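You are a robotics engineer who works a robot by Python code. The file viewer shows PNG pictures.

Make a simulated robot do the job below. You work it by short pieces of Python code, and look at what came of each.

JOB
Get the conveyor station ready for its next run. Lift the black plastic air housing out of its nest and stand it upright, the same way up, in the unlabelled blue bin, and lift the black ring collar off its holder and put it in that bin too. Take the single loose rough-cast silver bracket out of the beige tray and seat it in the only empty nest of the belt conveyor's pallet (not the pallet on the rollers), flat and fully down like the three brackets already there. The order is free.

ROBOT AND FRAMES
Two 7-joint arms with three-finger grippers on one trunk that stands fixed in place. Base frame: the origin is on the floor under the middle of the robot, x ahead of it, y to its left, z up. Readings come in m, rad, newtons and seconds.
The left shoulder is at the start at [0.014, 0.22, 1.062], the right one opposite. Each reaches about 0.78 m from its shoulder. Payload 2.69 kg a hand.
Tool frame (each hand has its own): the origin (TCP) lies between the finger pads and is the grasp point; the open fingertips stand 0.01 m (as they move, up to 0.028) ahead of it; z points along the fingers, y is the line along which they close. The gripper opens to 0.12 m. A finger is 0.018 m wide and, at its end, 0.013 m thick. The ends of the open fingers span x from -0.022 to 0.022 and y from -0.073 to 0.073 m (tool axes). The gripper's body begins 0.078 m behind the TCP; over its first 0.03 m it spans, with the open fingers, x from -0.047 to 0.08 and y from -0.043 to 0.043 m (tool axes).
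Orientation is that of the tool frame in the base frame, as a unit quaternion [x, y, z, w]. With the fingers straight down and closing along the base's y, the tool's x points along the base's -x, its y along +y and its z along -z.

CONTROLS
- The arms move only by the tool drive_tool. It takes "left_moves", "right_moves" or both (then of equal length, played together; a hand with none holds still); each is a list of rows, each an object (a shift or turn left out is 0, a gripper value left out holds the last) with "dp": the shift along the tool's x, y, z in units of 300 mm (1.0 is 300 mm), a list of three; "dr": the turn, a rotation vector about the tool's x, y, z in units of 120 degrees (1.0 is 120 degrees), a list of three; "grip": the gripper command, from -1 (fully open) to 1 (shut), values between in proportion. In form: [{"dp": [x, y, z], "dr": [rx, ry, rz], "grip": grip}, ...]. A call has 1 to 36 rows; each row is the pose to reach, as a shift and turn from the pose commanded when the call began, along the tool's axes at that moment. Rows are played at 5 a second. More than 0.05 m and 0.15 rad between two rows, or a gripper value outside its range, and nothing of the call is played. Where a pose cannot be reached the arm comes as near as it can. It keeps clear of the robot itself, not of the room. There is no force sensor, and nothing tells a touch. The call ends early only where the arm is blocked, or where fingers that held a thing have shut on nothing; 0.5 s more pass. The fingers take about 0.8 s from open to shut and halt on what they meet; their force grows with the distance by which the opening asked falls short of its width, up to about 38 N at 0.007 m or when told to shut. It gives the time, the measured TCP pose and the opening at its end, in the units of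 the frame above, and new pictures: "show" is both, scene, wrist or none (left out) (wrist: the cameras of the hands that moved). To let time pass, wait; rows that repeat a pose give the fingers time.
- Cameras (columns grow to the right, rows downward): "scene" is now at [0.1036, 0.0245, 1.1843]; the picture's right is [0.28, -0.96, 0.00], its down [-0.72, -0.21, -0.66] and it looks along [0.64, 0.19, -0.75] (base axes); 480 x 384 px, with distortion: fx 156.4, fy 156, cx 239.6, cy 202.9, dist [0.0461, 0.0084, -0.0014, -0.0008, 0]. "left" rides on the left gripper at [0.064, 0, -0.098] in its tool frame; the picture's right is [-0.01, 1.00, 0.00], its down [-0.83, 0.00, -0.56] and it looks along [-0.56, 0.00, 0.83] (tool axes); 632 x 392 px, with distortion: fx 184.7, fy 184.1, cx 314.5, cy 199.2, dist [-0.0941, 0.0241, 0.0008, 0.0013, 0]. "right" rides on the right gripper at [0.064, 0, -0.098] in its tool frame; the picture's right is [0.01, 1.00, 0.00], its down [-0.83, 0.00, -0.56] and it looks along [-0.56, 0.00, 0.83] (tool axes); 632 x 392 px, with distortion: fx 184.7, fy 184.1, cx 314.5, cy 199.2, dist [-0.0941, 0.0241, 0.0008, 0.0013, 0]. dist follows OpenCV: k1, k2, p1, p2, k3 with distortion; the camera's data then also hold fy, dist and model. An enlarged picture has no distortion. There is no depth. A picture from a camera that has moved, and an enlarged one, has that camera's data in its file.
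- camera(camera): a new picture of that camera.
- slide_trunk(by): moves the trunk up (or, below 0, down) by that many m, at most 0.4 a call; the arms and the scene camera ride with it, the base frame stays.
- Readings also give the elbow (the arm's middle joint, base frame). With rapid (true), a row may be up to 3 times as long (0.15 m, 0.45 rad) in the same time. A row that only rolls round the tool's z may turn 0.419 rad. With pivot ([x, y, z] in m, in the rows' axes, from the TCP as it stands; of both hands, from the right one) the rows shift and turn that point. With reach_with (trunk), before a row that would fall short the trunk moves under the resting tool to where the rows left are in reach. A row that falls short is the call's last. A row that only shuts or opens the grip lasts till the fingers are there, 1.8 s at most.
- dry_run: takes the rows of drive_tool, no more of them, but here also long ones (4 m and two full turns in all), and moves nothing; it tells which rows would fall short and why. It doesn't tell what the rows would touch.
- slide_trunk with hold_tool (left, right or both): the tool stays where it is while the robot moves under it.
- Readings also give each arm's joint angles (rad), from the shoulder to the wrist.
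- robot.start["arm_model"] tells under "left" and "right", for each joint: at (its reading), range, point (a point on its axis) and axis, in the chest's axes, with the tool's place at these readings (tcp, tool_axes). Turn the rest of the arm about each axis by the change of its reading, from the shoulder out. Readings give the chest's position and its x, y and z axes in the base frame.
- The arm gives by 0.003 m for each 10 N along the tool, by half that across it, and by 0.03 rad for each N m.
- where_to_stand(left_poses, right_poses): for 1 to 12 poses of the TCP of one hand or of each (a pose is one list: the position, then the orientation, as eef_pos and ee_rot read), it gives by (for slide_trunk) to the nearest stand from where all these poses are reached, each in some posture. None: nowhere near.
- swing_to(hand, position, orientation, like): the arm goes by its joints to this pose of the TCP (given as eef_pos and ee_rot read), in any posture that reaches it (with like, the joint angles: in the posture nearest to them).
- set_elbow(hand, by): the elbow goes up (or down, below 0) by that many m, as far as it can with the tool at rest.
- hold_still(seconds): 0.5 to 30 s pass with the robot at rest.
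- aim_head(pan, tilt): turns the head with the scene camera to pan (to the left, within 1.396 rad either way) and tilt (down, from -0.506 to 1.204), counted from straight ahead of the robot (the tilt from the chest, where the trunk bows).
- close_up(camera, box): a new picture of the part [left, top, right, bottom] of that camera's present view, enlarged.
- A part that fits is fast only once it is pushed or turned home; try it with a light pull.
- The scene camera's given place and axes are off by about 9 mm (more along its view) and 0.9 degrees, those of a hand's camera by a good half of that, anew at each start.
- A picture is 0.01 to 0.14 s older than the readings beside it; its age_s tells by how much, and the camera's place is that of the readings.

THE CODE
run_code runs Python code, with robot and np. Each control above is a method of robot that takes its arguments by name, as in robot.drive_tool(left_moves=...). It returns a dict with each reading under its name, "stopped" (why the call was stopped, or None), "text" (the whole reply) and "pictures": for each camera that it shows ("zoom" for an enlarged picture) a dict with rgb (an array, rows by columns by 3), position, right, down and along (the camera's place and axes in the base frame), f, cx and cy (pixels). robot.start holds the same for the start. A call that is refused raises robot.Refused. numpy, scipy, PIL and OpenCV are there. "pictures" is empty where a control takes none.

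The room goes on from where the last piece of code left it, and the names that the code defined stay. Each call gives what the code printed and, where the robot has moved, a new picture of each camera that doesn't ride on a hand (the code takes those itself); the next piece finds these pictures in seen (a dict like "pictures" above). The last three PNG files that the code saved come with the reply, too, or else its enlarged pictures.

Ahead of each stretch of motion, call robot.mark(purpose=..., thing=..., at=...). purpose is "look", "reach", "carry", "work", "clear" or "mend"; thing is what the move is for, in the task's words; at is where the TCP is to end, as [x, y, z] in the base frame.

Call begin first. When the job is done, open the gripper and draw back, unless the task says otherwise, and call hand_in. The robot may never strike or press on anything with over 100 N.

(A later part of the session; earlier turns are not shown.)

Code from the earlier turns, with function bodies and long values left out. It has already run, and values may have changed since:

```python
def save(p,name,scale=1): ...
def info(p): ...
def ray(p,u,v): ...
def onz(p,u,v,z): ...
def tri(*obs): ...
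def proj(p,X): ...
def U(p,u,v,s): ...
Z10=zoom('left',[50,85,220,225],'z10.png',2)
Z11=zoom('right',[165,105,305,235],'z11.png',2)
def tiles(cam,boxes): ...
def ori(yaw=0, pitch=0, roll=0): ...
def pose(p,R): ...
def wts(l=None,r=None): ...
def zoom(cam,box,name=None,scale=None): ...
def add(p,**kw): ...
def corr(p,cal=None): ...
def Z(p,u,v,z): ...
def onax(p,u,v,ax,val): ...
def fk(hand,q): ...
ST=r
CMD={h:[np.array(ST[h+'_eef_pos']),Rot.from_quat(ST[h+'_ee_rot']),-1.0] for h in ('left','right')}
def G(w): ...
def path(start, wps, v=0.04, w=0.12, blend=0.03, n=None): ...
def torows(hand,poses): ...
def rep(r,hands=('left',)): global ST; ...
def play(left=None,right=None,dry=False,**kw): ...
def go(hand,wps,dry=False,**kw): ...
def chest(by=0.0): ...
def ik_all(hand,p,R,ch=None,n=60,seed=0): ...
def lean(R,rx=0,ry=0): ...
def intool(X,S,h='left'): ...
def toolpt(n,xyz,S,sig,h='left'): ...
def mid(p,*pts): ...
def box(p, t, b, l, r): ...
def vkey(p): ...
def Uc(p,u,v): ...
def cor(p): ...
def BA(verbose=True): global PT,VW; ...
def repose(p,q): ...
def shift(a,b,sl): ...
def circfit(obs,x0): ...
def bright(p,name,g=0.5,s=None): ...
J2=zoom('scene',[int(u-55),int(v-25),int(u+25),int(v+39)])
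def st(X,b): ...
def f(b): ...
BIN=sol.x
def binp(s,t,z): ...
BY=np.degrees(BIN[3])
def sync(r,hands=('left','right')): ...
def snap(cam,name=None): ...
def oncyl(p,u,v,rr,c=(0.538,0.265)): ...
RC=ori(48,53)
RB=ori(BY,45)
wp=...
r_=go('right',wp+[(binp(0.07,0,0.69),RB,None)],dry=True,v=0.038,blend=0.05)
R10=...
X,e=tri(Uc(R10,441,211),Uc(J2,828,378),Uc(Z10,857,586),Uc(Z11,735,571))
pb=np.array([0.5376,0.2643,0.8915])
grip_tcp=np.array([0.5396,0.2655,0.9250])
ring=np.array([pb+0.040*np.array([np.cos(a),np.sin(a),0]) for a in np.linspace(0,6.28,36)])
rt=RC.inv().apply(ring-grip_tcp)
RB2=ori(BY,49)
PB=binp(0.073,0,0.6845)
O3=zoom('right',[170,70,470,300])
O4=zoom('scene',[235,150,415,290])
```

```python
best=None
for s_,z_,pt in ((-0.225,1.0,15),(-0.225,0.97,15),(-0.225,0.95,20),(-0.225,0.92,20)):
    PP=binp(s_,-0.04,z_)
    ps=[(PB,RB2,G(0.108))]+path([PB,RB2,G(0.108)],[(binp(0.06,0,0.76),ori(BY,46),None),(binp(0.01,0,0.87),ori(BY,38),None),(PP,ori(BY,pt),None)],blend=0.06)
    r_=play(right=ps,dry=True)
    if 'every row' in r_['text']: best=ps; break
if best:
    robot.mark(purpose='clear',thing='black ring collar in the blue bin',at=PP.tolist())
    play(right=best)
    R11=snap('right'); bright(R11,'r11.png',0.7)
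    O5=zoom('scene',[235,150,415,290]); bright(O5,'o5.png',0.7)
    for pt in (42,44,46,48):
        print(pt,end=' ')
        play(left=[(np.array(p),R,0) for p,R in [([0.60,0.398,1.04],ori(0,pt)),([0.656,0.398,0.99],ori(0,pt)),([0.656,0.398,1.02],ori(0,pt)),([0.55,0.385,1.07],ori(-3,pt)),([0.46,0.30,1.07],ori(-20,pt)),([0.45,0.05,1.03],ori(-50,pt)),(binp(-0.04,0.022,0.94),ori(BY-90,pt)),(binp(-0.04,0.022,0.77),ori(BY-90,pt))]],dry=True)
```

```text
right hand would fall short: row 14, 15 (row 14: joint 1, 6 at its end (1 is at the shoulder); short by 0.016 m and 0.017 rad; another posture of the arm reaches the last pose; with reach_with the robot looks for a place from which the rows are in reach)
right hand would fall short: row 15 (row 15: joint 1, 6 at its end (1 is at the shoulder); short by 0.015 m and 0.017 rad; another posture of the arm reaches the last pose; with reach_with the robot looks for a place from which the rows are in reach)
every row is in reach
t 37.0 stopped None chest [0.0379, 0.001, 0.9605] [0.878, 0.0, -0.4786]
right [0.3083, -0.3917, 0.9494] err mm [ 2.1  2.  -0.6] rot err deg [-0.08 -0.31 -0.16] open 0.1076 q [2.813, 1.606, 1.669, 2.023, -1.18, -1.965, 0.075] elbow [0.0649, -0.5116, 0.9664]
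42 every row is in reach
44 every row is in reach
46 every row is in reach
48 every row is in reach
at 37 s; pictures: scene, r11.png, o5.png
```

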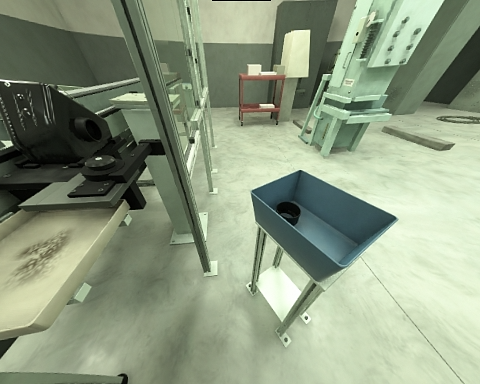

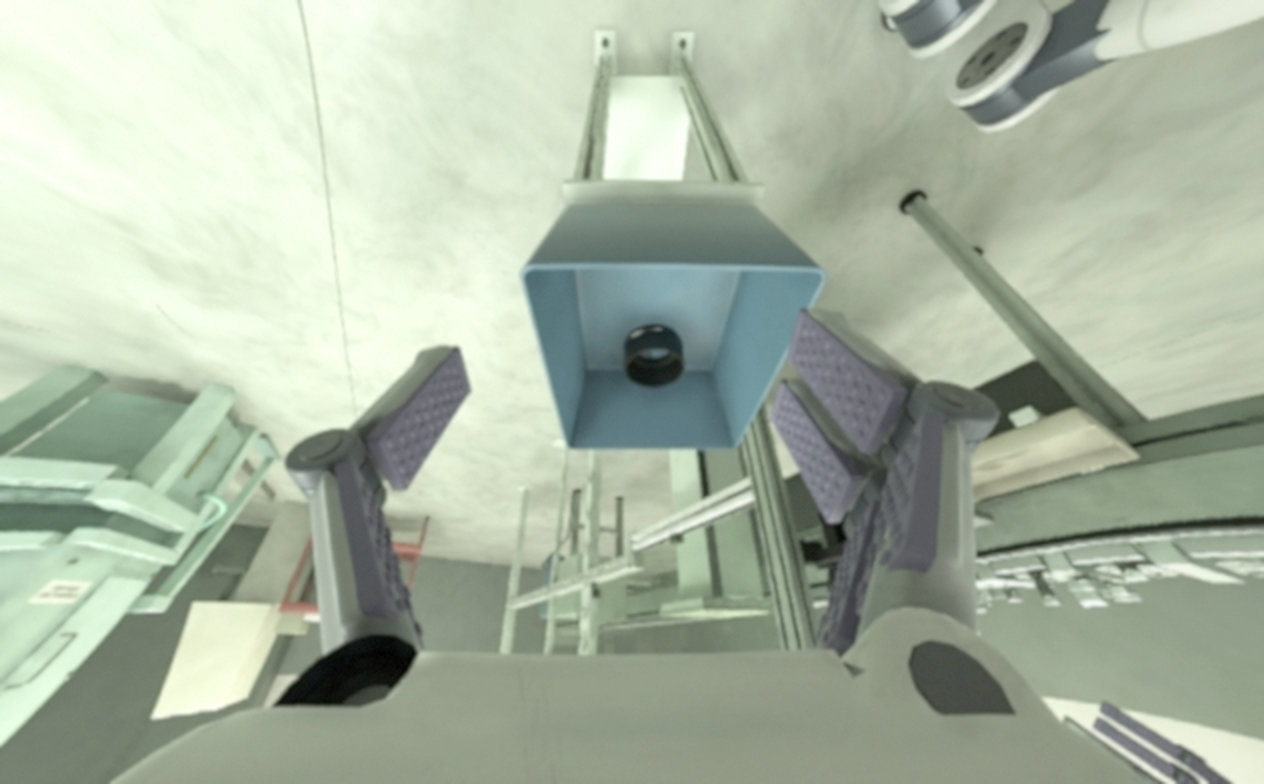

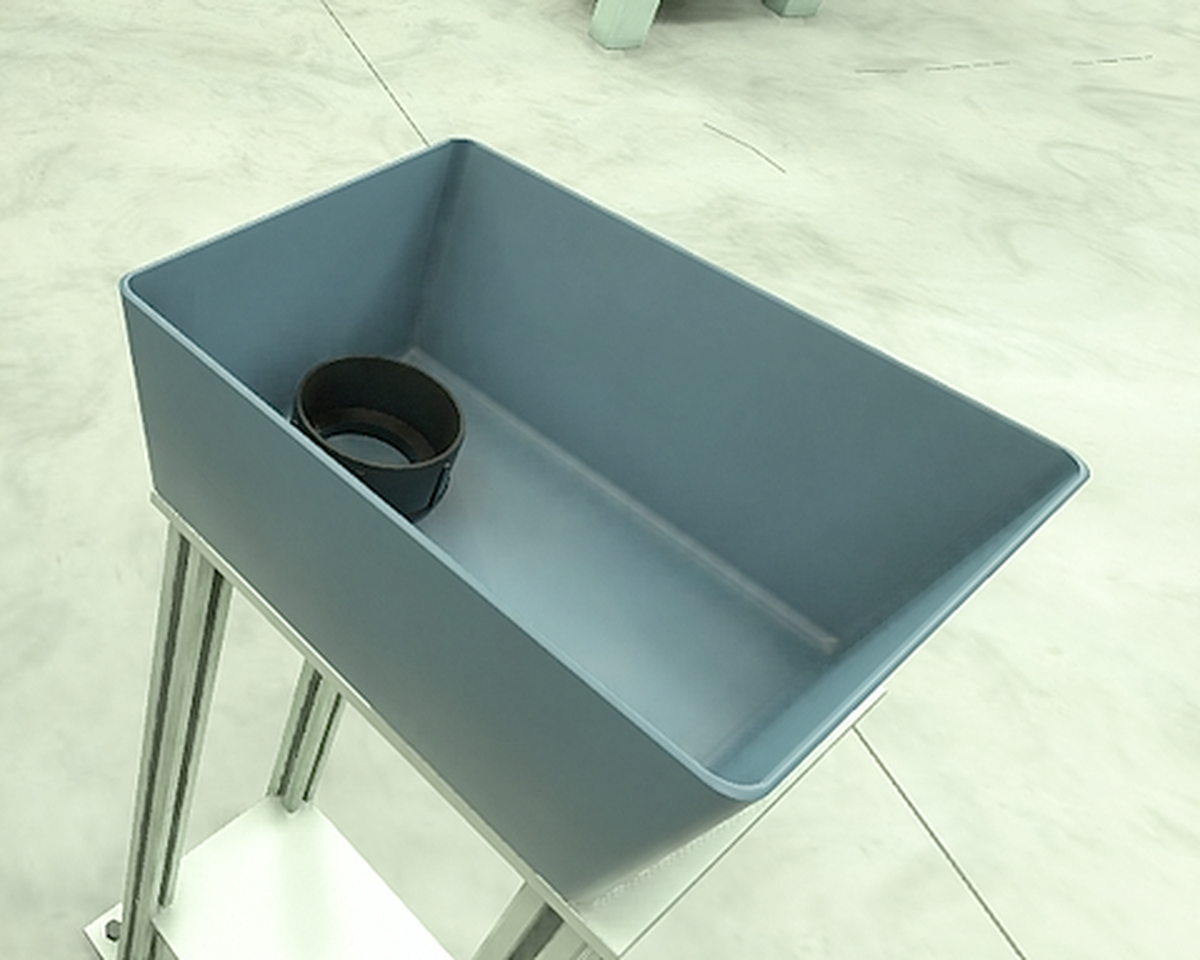

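```python
O6=zoom('right',[245,110,425,235])
RH=ori(0,44); PH=np.array([0.658,0.398,0.987])
robot.mark(purpose='reach',thing='black plastic air housing',at=PH.tolist())
wp=[(PH-0.085*RH.apply([0,0,1]),RH,-1),(PH,RH,-1)]
r_=go('left',wp,dry=True,v=0.028)
if 'every row' in r_['text']:
    go('left',wp,v=0.028)
    S12=ST
    L12=snap('left'); bright(L12,'l12.png',0.6)
    Q1=zoom('scene',[0,50,130,170]); bright(Q1,'q1.png',0.6)
```

```text
every row is in reach
t 39.4 stopped None chest [0.0378, 0.0011, 0.9612] [0.8786, 0.0, -0.4776]
left [0.657, 0.3979, 0.9878] err mm [-1.  -0.1  0.8] rot err deg [0.   0.21 0.  ] open 0.1201 q [2.459, 0.824, 1.606, 0.986, -1.651, -1.23, 0.171] elbow [0.2585, 0.4147, 1.0354]
at 39 s; pictures: scene, l12.png, q1.png
```

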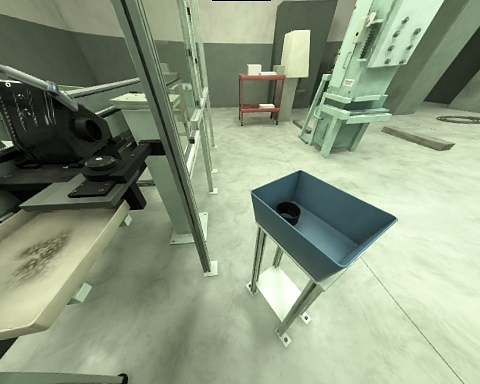

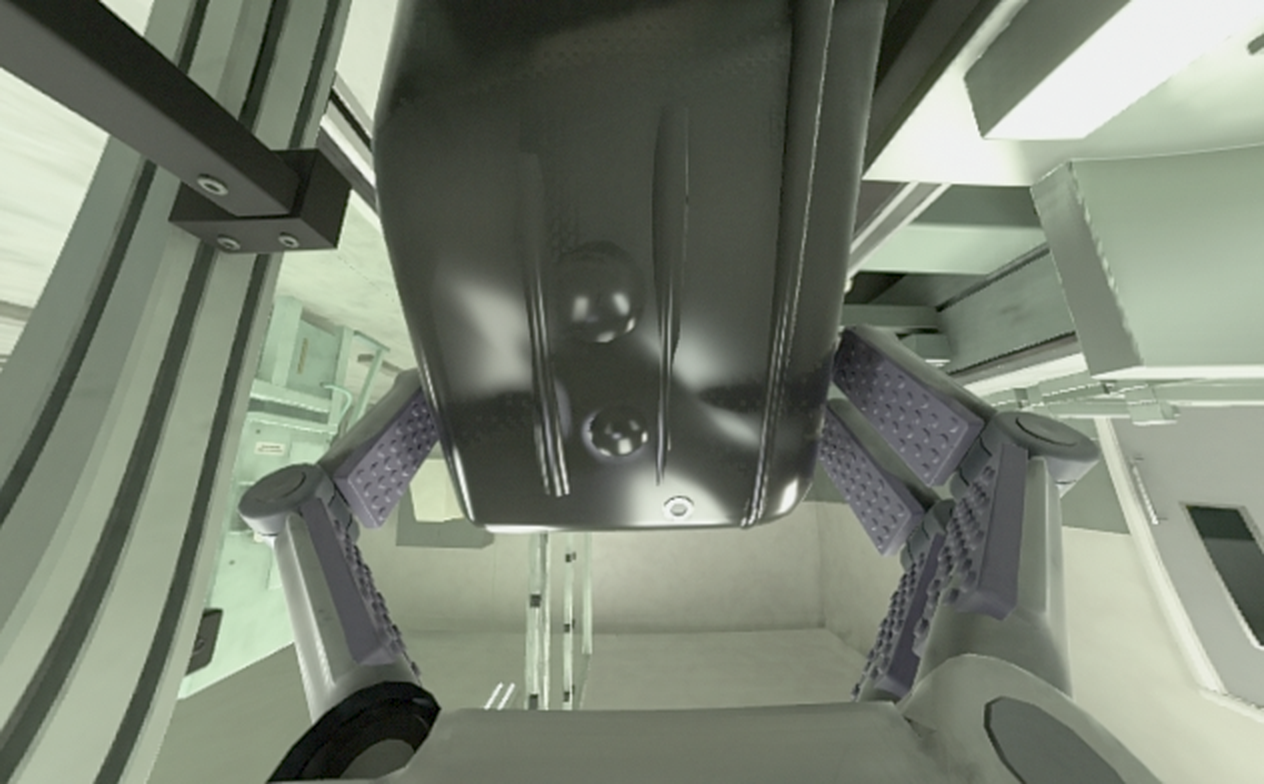

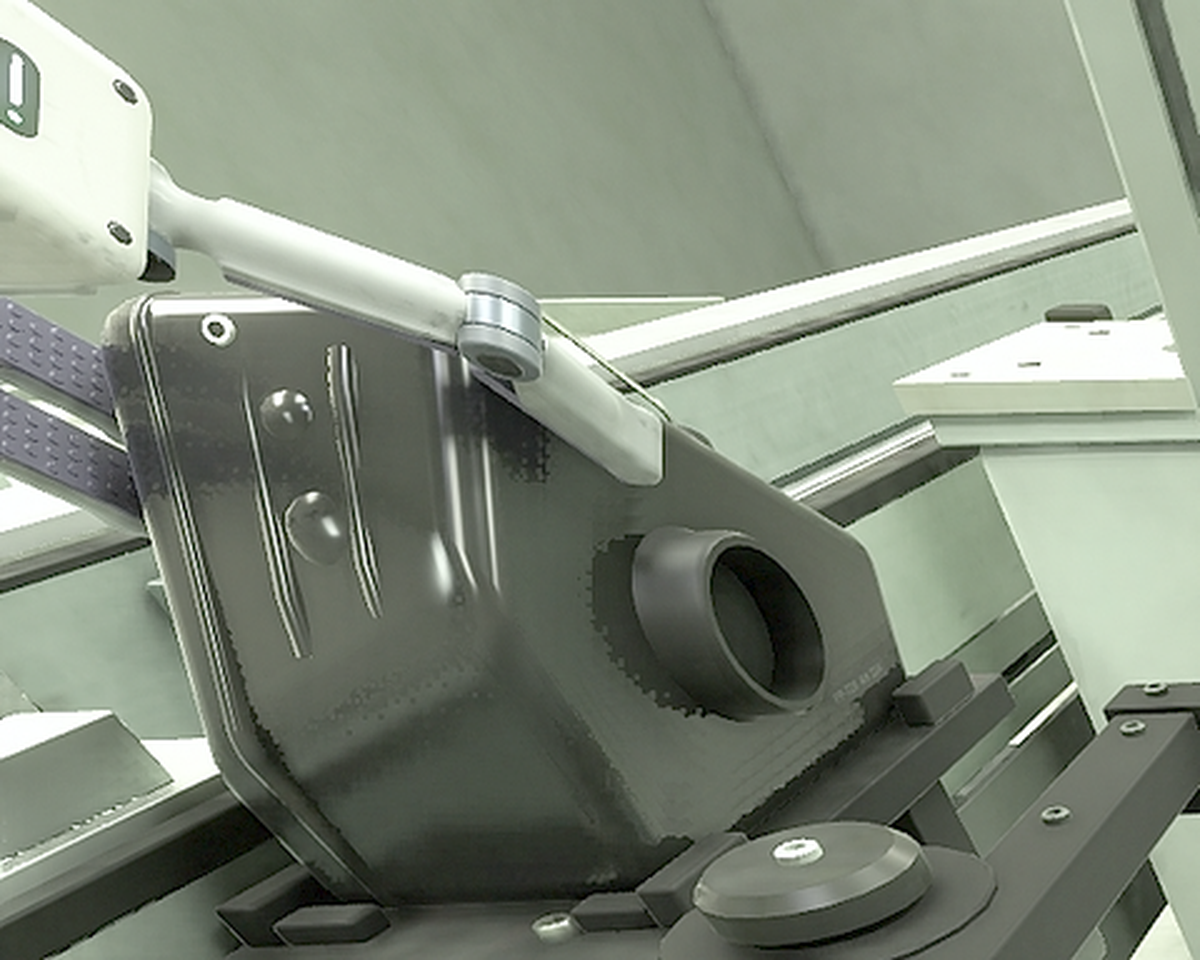

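```python
play(left=[(PH,RH,G(0.105)),(PH,RH,1.0),(PH,RH,1.0)])
S13=ST
Q2=zoom('left',[170,60,460,300])
if 0.094<ST['left_opening']<0.106:
    robot.mark(purpose='carry',thing='black plastic air housing to the blue bin',at=binp(-0.04,0.02,0.767).tolist())
    go('left',[(PH+[0,0,0.033],RH,None)],n=4)
S14=ST
Q3=zoom('left',[170,60,460,300]); bright(Q3,'q3.png',0.6); bright(Q2,'q2.png',0.6)
Q4=zoom('scene',[0,30,140,170]); bright(Q4,'q4.png',0.6)
```

```text
t 41.1 stopped None chest [0.0379, 0.0011, 0.9612] [0.8785, 0.0, -0.4777]
left [0.6571, 0.3979, 0.9879] err mm [-0.9 -0.1  0.9] rot err deg [ 0.11  0.1  -0.04] open 0.1 q [2.459, 0.824, 1.606, 0.986, -1.649, -1.229, 0.171] elbow [0.2585, 0.4147, 1.0354]
t 42.5 stopped None chest [0.0381, 0.0012, 0.9611] [0.8784, -0.0001, -0.478]
left [0.6596, 0.3976, 1.0202] err mm [ 1.6 -0.4  0.2] rot err deg [ 0.21  0.31 -0.09] open 0.1 q [2.525, 0.74, 1.602, 0.84, -1.62, -1.286, 0.101] elbow [0.2648, 0.399, 1.0543]
at 43 s; pictures: scene, q3.png, q2.png, q4.png
```

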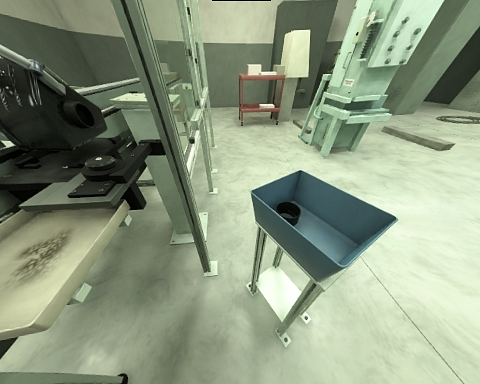

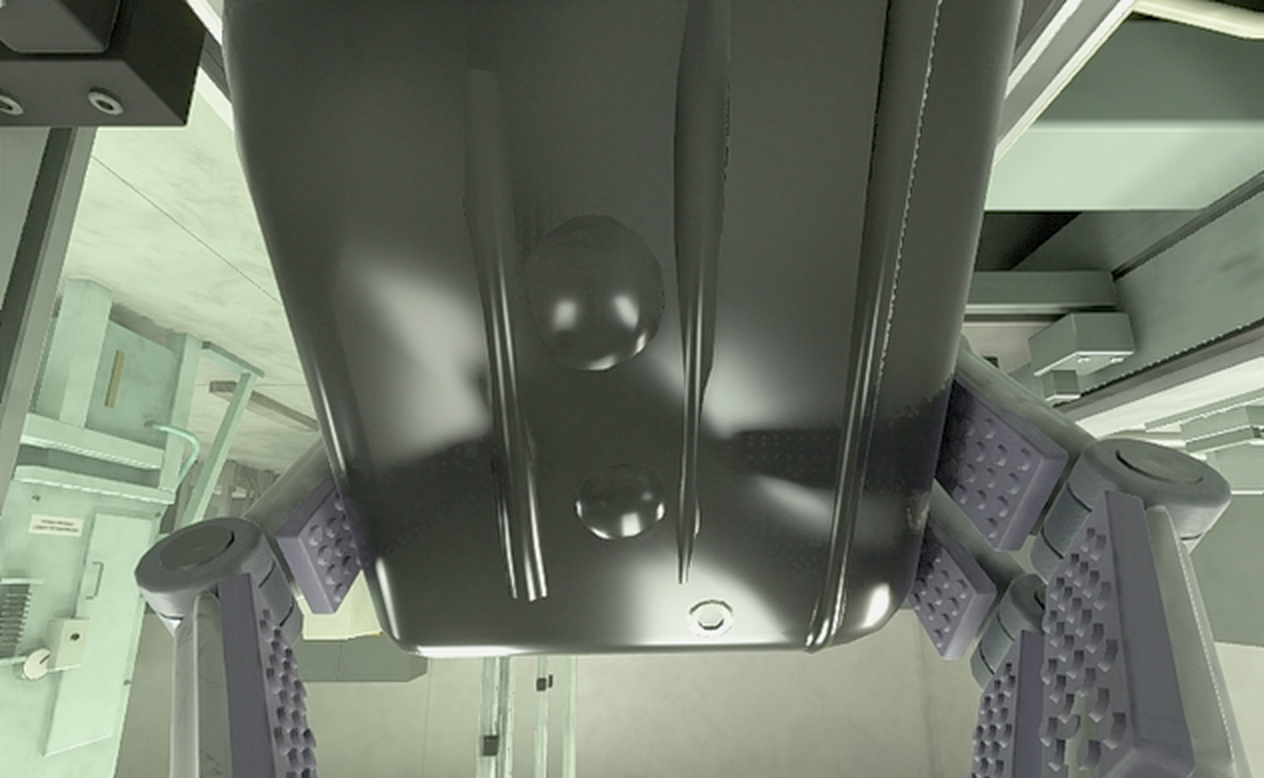

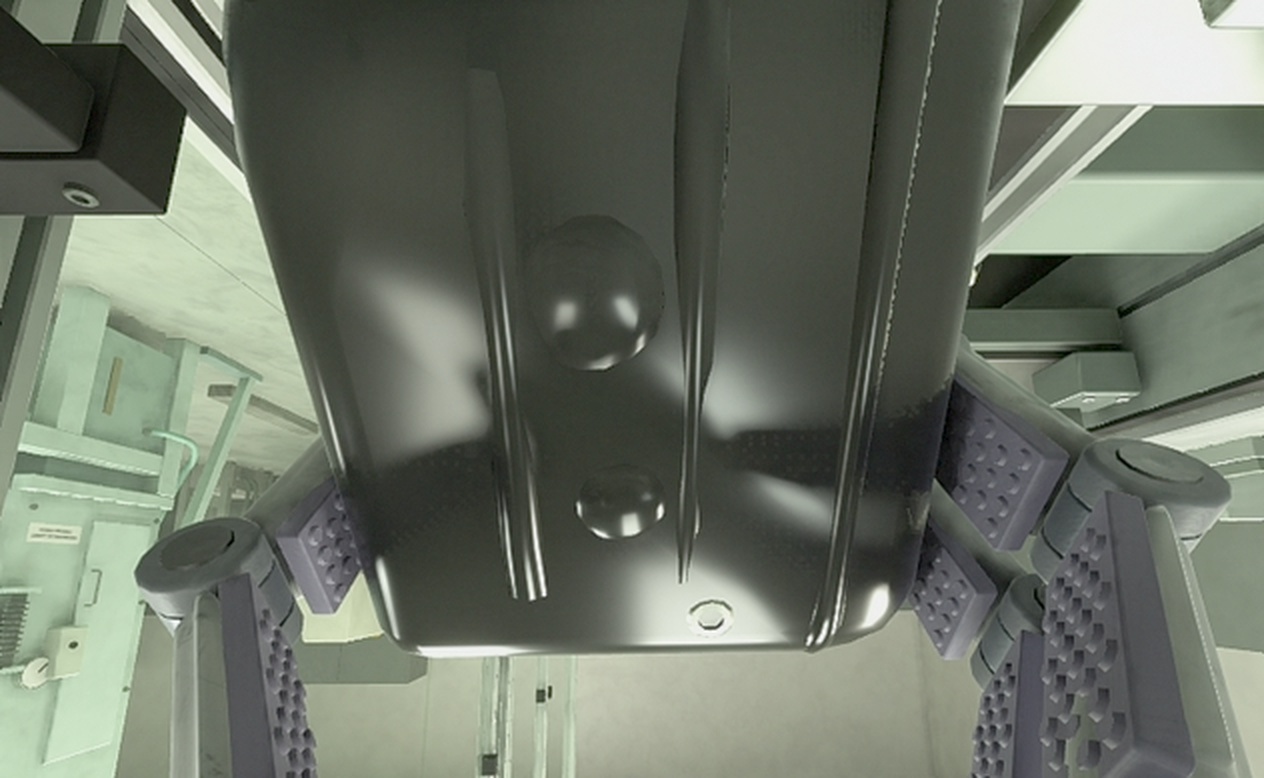

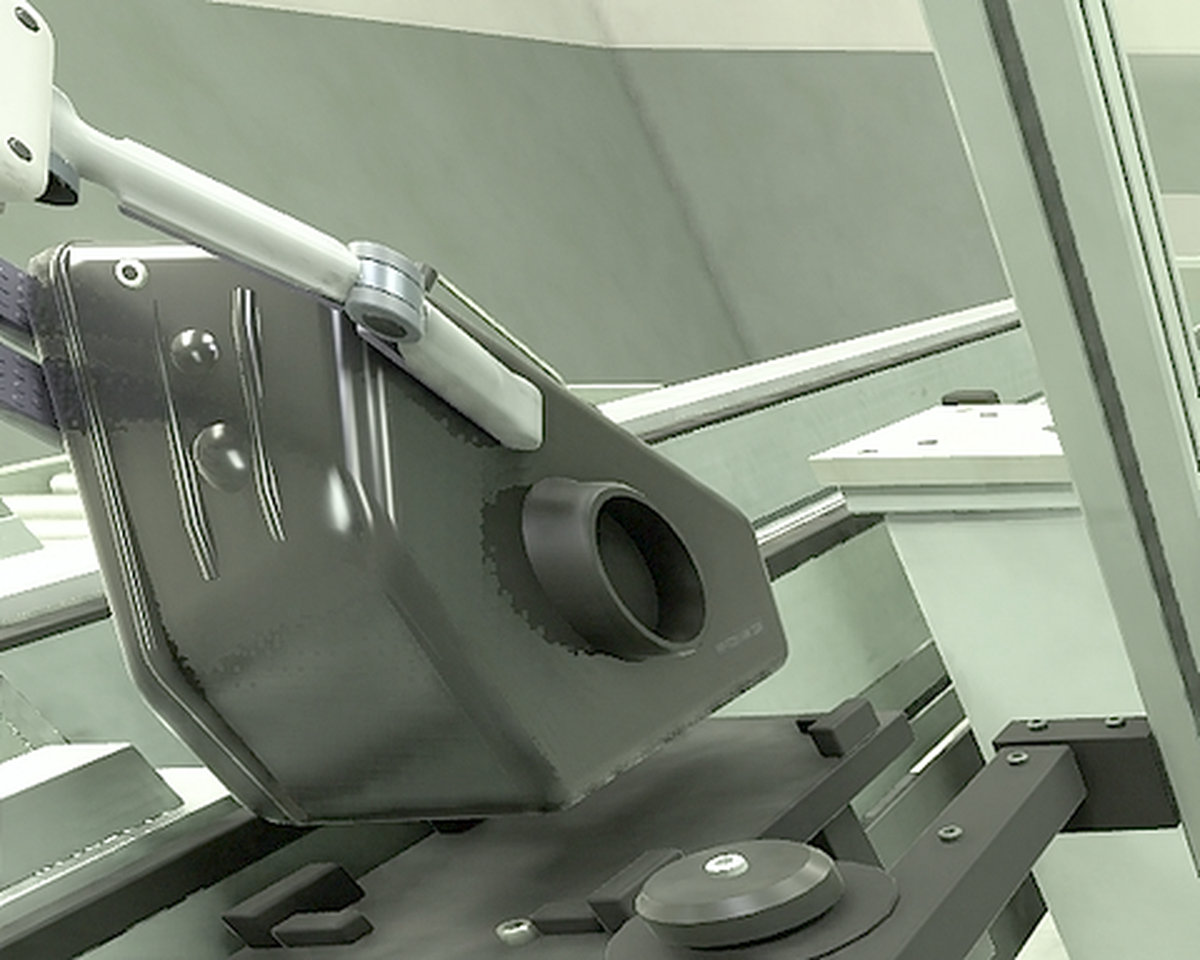

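```python
RHB=ori(BY-90,44)
wp=[([0.57,0.388,1.064],ori(-2,44),None),([0.47,0.30,1.064],ori(-20,44),None),([0.455,0.05,1.035],ori(-50,44),None),(binp(-0.042,0.03,0.955),RHB,None),(binp(-0.042,0.019,0.915),RHB,None)]
r_=go('left',wp+[(binp(-0.042,0.019,0.768),RHB,None)],dry=True,v=0.036,blend=0.06)
if 'every row' in r_['text']:
    go('left',wp,v=0.036,blend=0.06)
    S15=ST
    Q5=zoom('left',[170,60,460,300]); bright(Q5,'q5.png',0.6)
    Q6=zoom('right',[225,110,445,290]); bright(Q6,'q6.png',0.6)
    Q7=zoom('scene',[235,110,425,290]); bright(Q7,'q7.png',0.6)
```

```text
every row is in reach
t 48.2 stopped None chest [0.0383, 0.0009, 0.9602] [0.8776, 0.0001, -0.4793]
left [0.4399, -0.256, 0.9178] err mm [-0.4 -0.1  2.8] rot err deg [0.08 0.1  0.09] open 0.1 q [2.431, -0.168, 1.597, 1.309, -1.566, -0.934, 0.513] elbow [0.3201, 0.1445, 1.0496]
at 48 s; pictures: scene, q5.png, q6.png, q7.png
```

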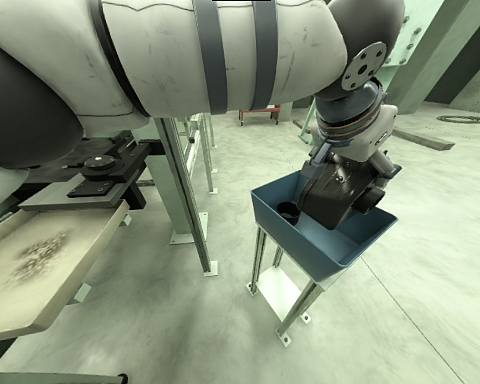

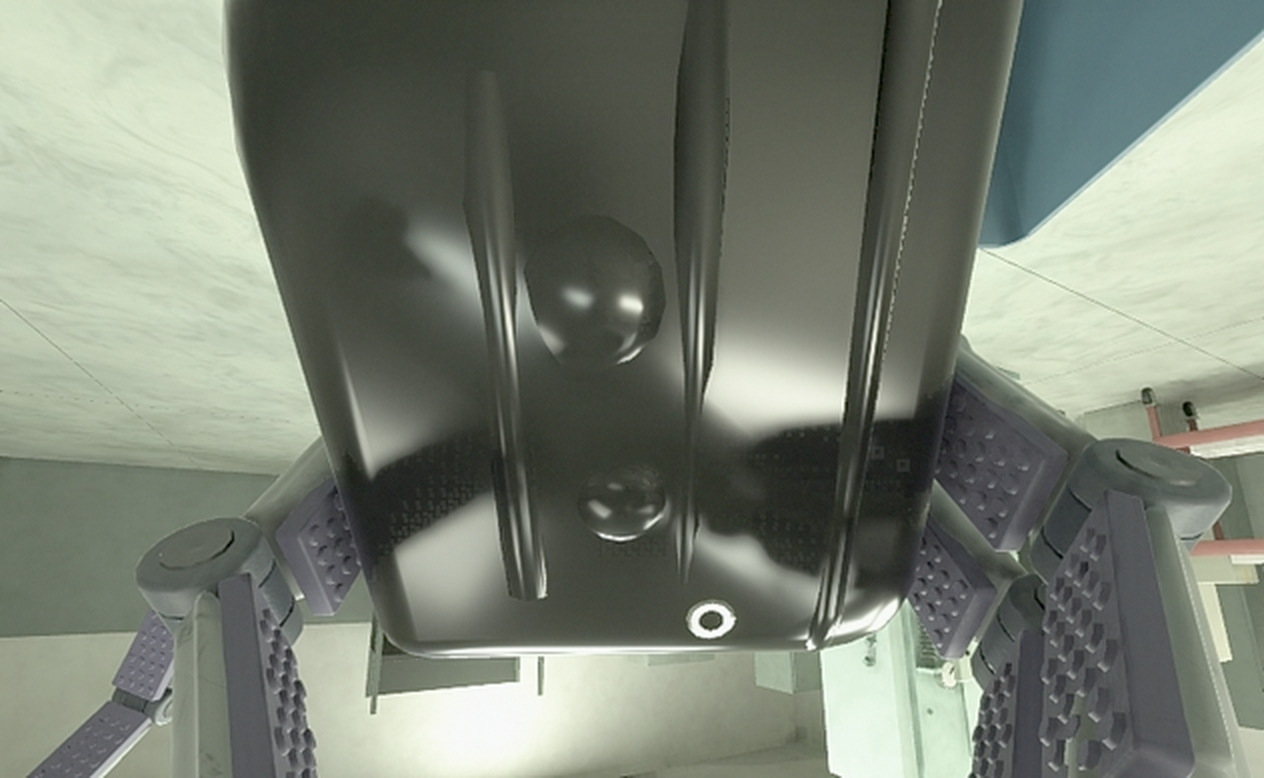

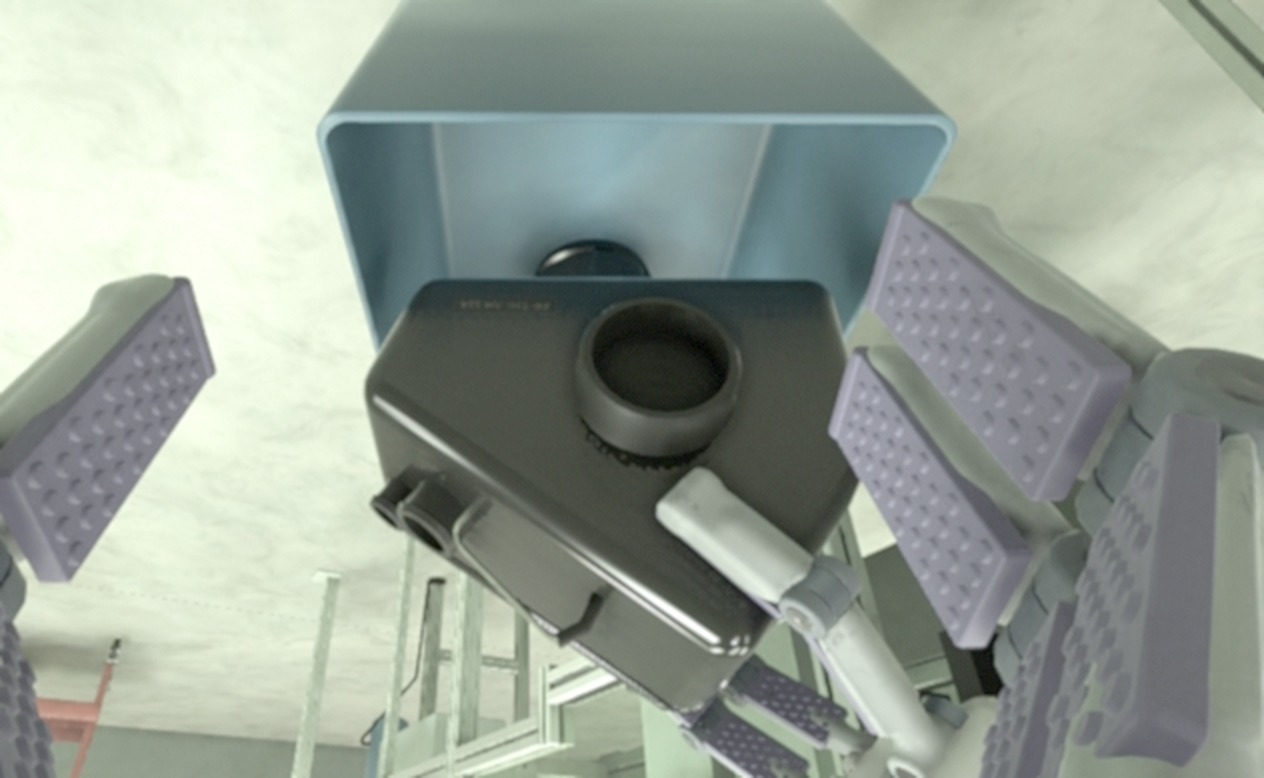

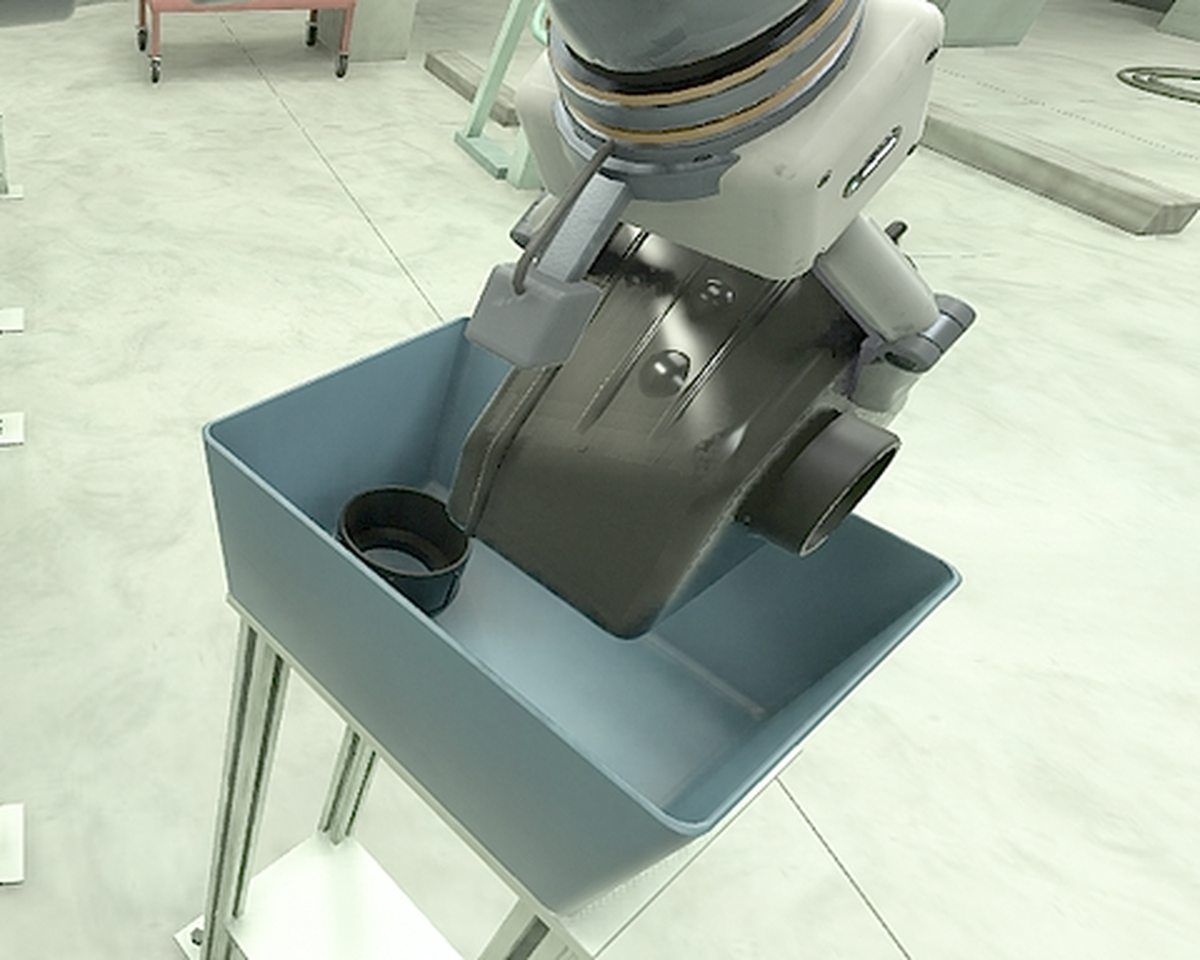

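```python
def ons(p,u,v,s):
    o,d=ray(*Uc(p,u,v)); so=st(o,BIN)[0]; sd=st(o+d,BIN)[0]-so; X=o+d*(s-so)/sd; return np.r_[st(X,BIN),X[2]].round(4)
print('cam',st(cor(Q6)['position'],BIN),cor(Q6)['position'])
print('rim inner',[st(Z(Q6,*q,0.78),BIN).round(4) for q in [(329,145),(378,335),(945,143),(850,322),(640,122)]])
print('floor edge',[st(Z(Q6,*q,0.651),BIN).round(4) for q in [(437,135),(451,270),(768,135),(730,265)]])
print('housing',[ons(Q6,*q,-0.088) for q in [(430,282),(820,283),(365,388),(846,350),(859,482),(640,280)]])
for s in (-0.07,-0.045,-0.02,0.0): print('spigots',s,ons(Q6,371,503,s),ons(Q6,398,510,s))
print('collar',[st(Z(Q7,*q,0.697),BIN).round(4) for q in [(339,527),(470,540),(395,485),(425,577),(455,567)]])
print('scene: housing near end on far side',[ons(Q7,*q,0.002) for q in [(467,437),(448,515)]],'port',ons(Q7,850,497,-0.11))
```

```text
cam [-0.31268471 -0.04012307] [ 0.22877589 -0.43488414  1.0184464 ]
rim inner [array([-0.1358, -0.1169]), array([-0.024 , -0.1169]), array([-0.1391,  0.1148]), array([-0.036,  0.115]), array([-0.147 , -0.0011])]
floor edge [array([-0.0475, -0.0953]), array([ 0.0614, -0.0965]), array([-0.0495,  0.0945]), array([0.0547, 0.0954])]
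housing [array([-0.088 , -0.0821,  0.8046]), array([-0.088 ,  0.0785,  0.8037]), array([-0.088 , -0.1015,  0.8581]), array([-0.088 ,  0.0808,  0.839 ]), array([-0.088 ,  0.0713,  0.8964]), array([-0.088 ,  0.0042,  0.8027])]
spigots -0.07 [-0.07   -0.0975  0.8958] [-0.07   -0.0876  0.8985]
spigots -0.045 [-0.045  -0.1034  0.8831] [-0.045  -0.0925  0.8861]
spigots -0.02 [-0.02   -0.1093  0.8705] [-0.02   -0.0974  0.8738]
spigots 0.0 [ 0.     -0.1141  0.8604] [ 0.     -0.1013  0.8639]
collar [array([0.0988, 0.0377]), array([ 0.0438, -0.0232]), array([ 0.108 , -0.0232]), array([0.0376, 0.0251]), array([0.0331, 0.0034])]
scene: housing near end on far side [array([0.002 , 0.0901, 0.8548]), array([0.002 , 0.0849, 0.8069])] port [-0.11    0.0166  0.8673]
at 48 s; pictures: none, as the robot has not moved
```

```python
go('left',[(binp(-0.043,0.025,0.87),RHB,None),(binp(-0.043,0.025,0.779),RHB,None)],v=0.025)
S16=ST
Q8=zoom('right',[245,110,425,245]); bright(Q8,'q8.png',0.6)
Q9=zoom('scene',[235,130,425,290]); bright(Q9,'q9.png',0.6)
L16=snap('left'); bright(L16,'l16.png',0.6)
print(st(ST['left_eef_pos'],BIN))
```

```text
t 50.3 stopped None chest [0.0393, -0.0005, 0.958] [0.8768, 0.0, -0.4808]
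left [0.4347, -0.2508, 0.7798] err mm [-1.9  0.2  0.8] rot err deg [0.08 0.1  0.09] open 0.1 q [2.253, -0.159, 1.346, 1.461, -1.883, -0.709, 0.78] elbow [0.3354, 0.148, 0.9972]
[-0.04452813  0.02608688]
at 50 s; pictures: scene, q8.png, q9.png, l16.png
```

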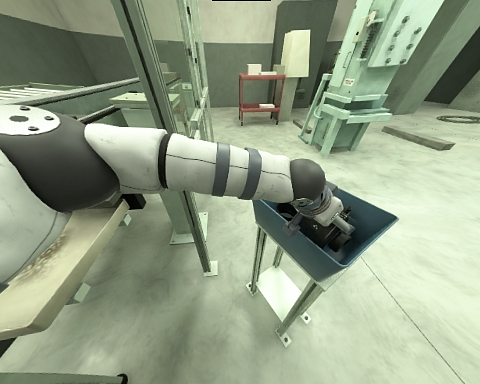

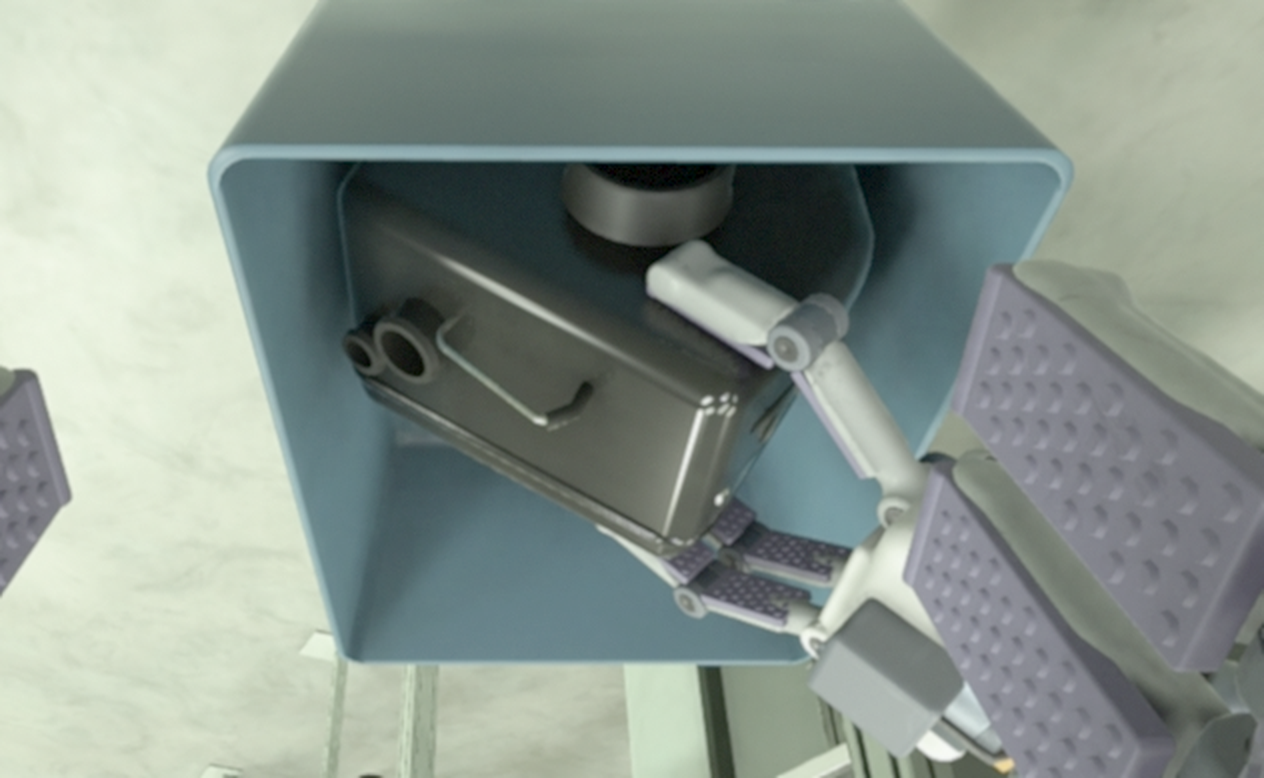

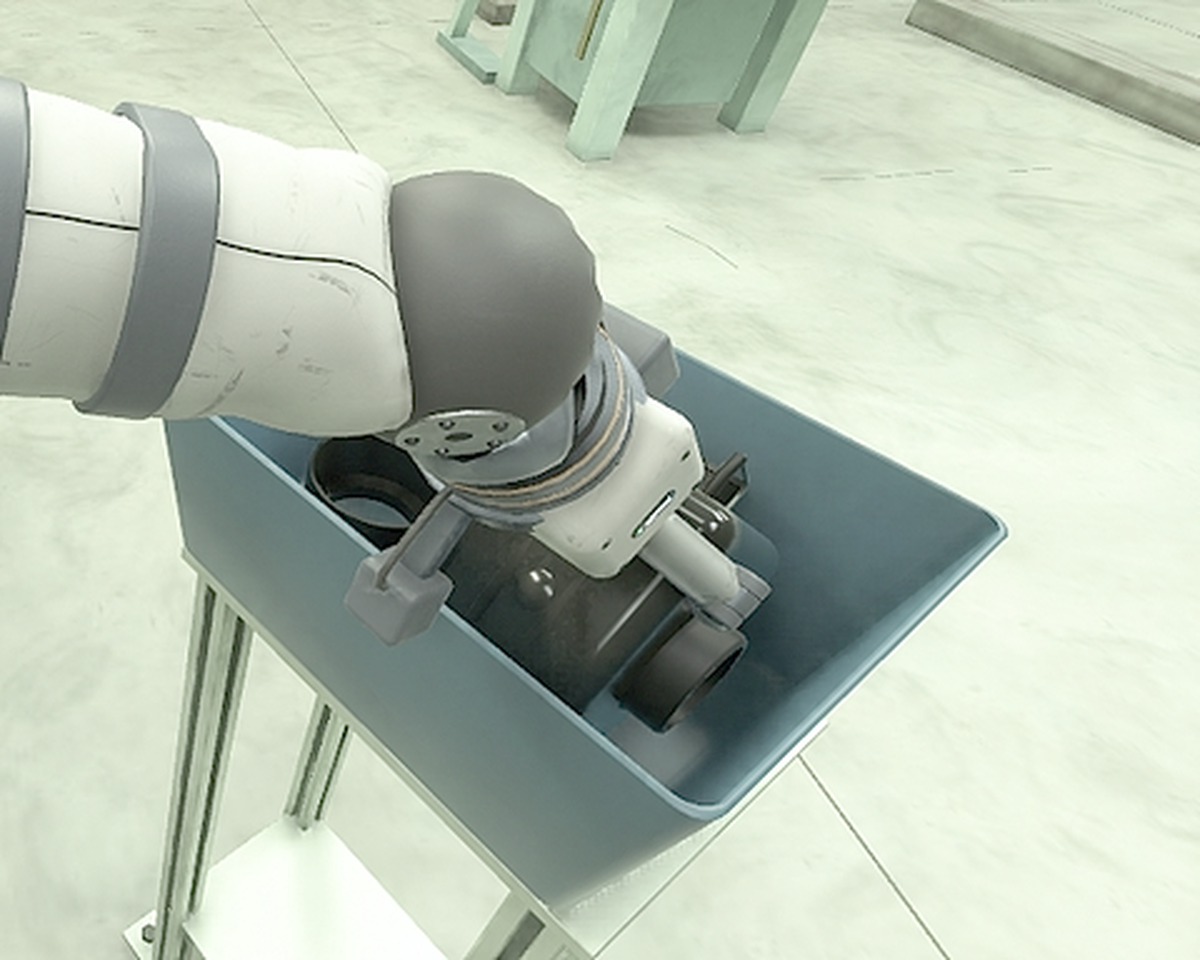

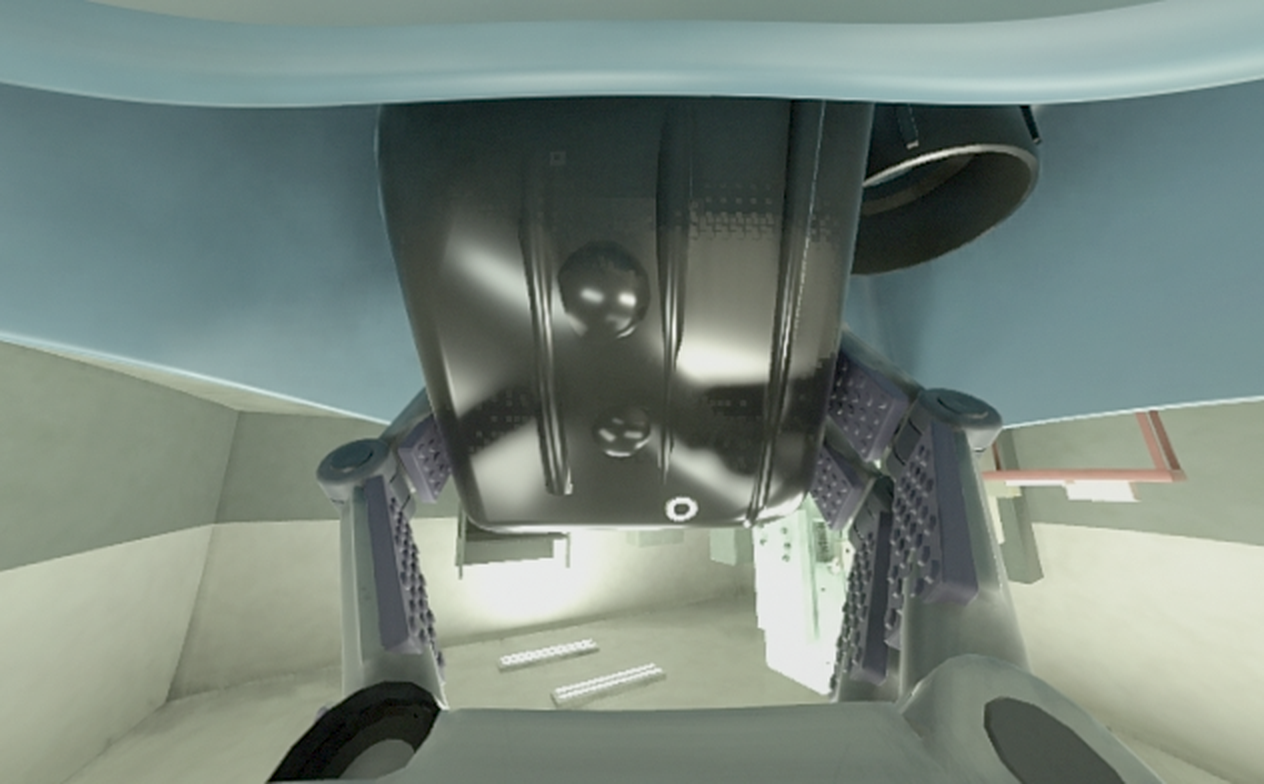

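```python
dl=np.array(S16['left_eef_pos'])-np.array(S15['left_eef_pos'])
q6=dict(cor(Q6)); q6['position']=q6['position']+dl
X,e=tri(U(q6,371,503,2),Uc(Q8,343,347)); print('spigot',st(X,BIN),X[2],e,'wall there after',-(0.097+0.146*(X[2]-0.012-0.649)))
print('flange',ons(Q8,366,392,0.0),'far corner',ons(Q8,338,197,-0.088),'near',ons(Q8,874,245,-0.085))
go('left',[(binp(-0.043,0.0245,0.7665),RHB,None)],n=3)
S17=ST
Q10=zoom('left',[170,60,460,300]); bright(Q10,'q10.png',0.6)
Q11=zoom('right',[245,110,425,245]); bright(Q11,'q11.png',0.6)
print(st(ST['left_eef_pos'],BIN))
```

```text
spigot [-0.03409906 -0.09986325] 0.7385 [0.0004, 0.0004] wall there after -0.10831500000000001
flange [ 0.     -0.0956  0.7301] far corner [-0.088  -0.0973  0.7188] near [-0.085   0.0889  0.7384]
t 51.4 stopped None chest [0.039, -0.0001, 0.9594] [0.878, 0.0001, -0.4786]
left [0.4353, -0.2515, 0.7691] err mm [-1.5 -0.   2.6] rot err deg [ 0.32 -0.08 -0.11] open 0.1 q [2.211, -0.161, 1.34, 1.452, -1.927, -0.702, 0.789] elbow [0.3375, 0.1434, 0.9876]
[-0.04432582  0.02518739]
at 51 s; pictures: scene, q10.png, q11.png
```

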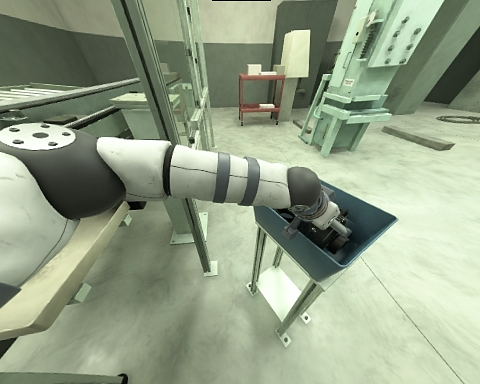

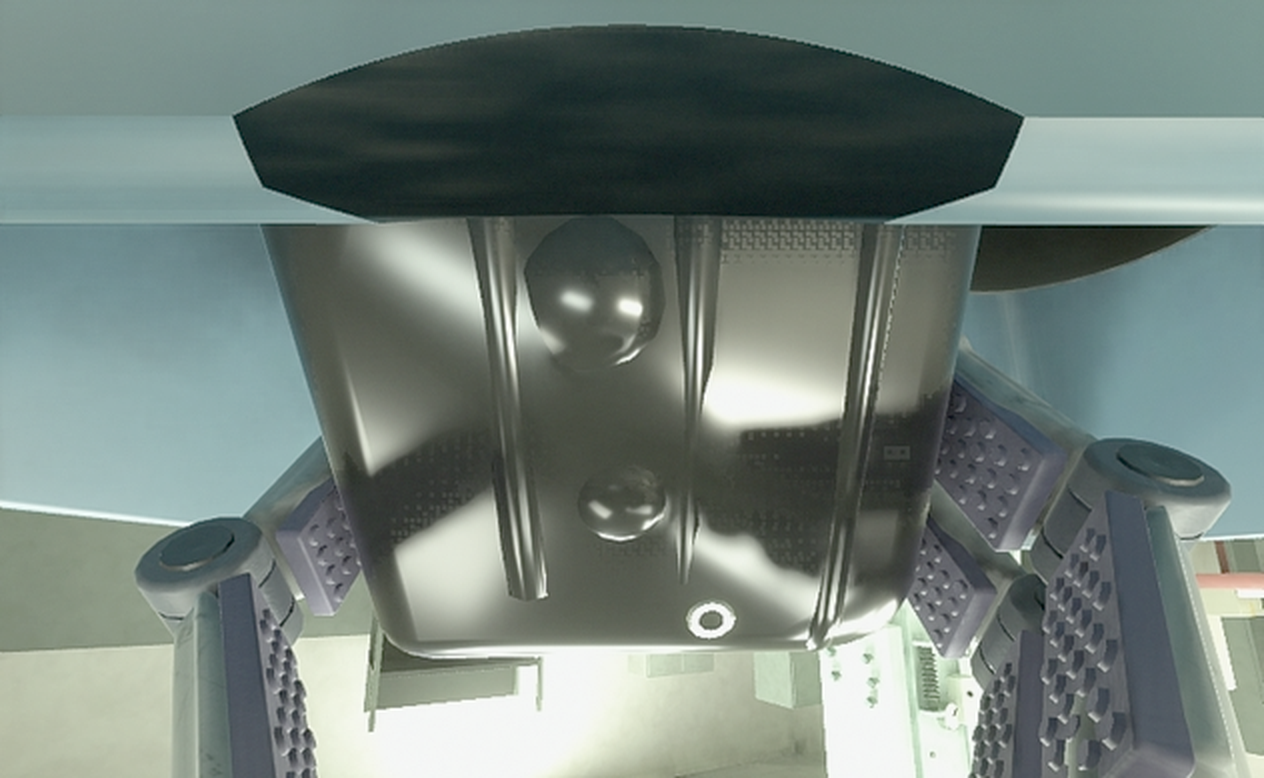

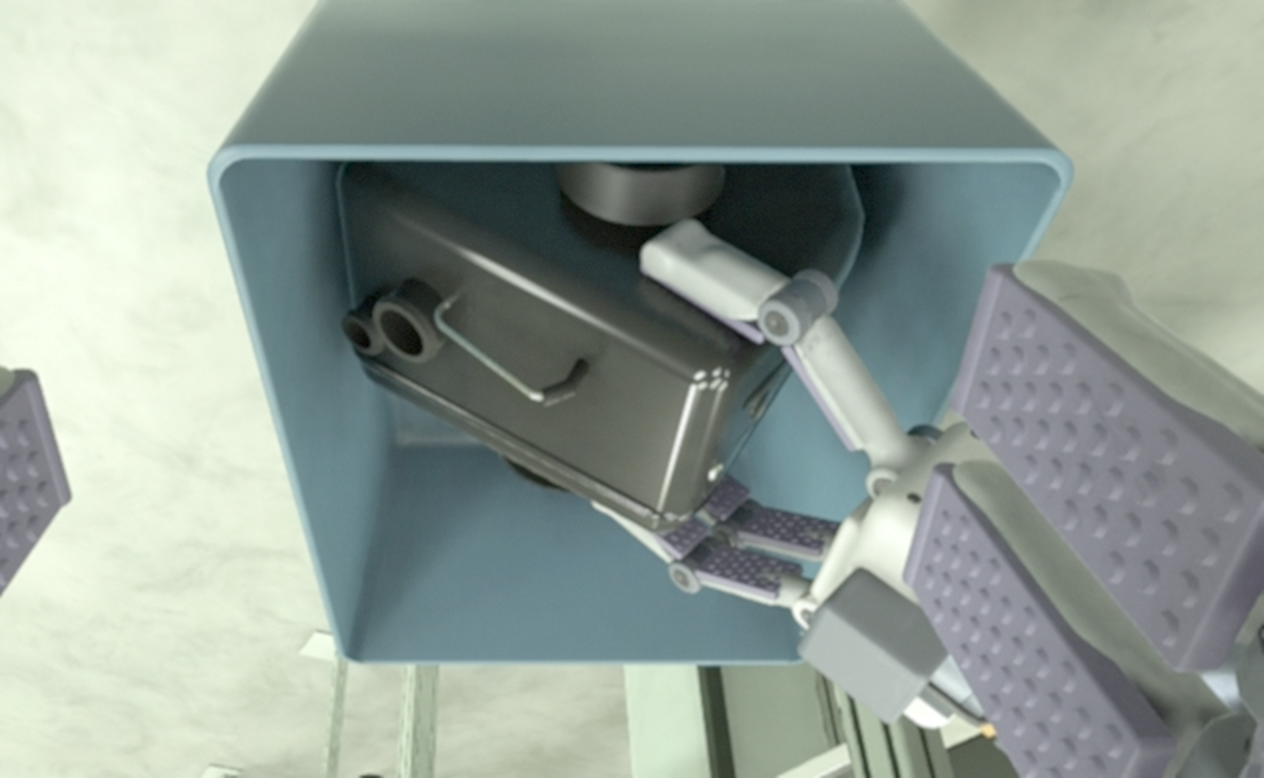

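```python
p0=CMD['left'][0]+[0,0,0.001]
PE=binp(-0.02,0.20,0.95)
ps=[(p0,RHB,-1.0),(p0,RHB,-1.0)]+path([p0,RHB,-1.0],[(binp(-0.043,0.075,0.84),RHB,None),(PE,ori(BY-85,36),None)],v=0.035,blend=0.04)
r_=play(left=ps,dry=True)
if 'every row' in r_['text']:
    robot.mark(purpose='clear',thing='black plastic air housing in the blue bin',at=PE.tolist())
    play(left=[(CMD['left'][0],RHB,-1.0)]+ps[1:])
    V1=zoom('right',[245,110,425,245]); bright(V1,'v1.png',0.6)
    V2=zoom('scene',[235,150,415,290]); bright(V2,'v2.png',0.6)
    V3=zoom('left',[170,20,490,230]); bright(V3,'v3.png',0.6)
```

```text
every row is in reach
t 55.0 stopped None chest [0.0389, -0.0, 0.9592] [0.878, 0.0001, -0.4787]
left [0.3754, -0.0861, 0.9534] err mm [ 0.5 -0.4  3.4] rot err deg [ 0.13 -0.13  0.06] open 0.1195 q [2.62, 0.346, 1.648, 1.939, -1.386, -1.119, 0.71] elbow [0.297, 0.2938, 1.1019]
at 55 s; pictures: scene, v1.png, v2.png, v3.png
```

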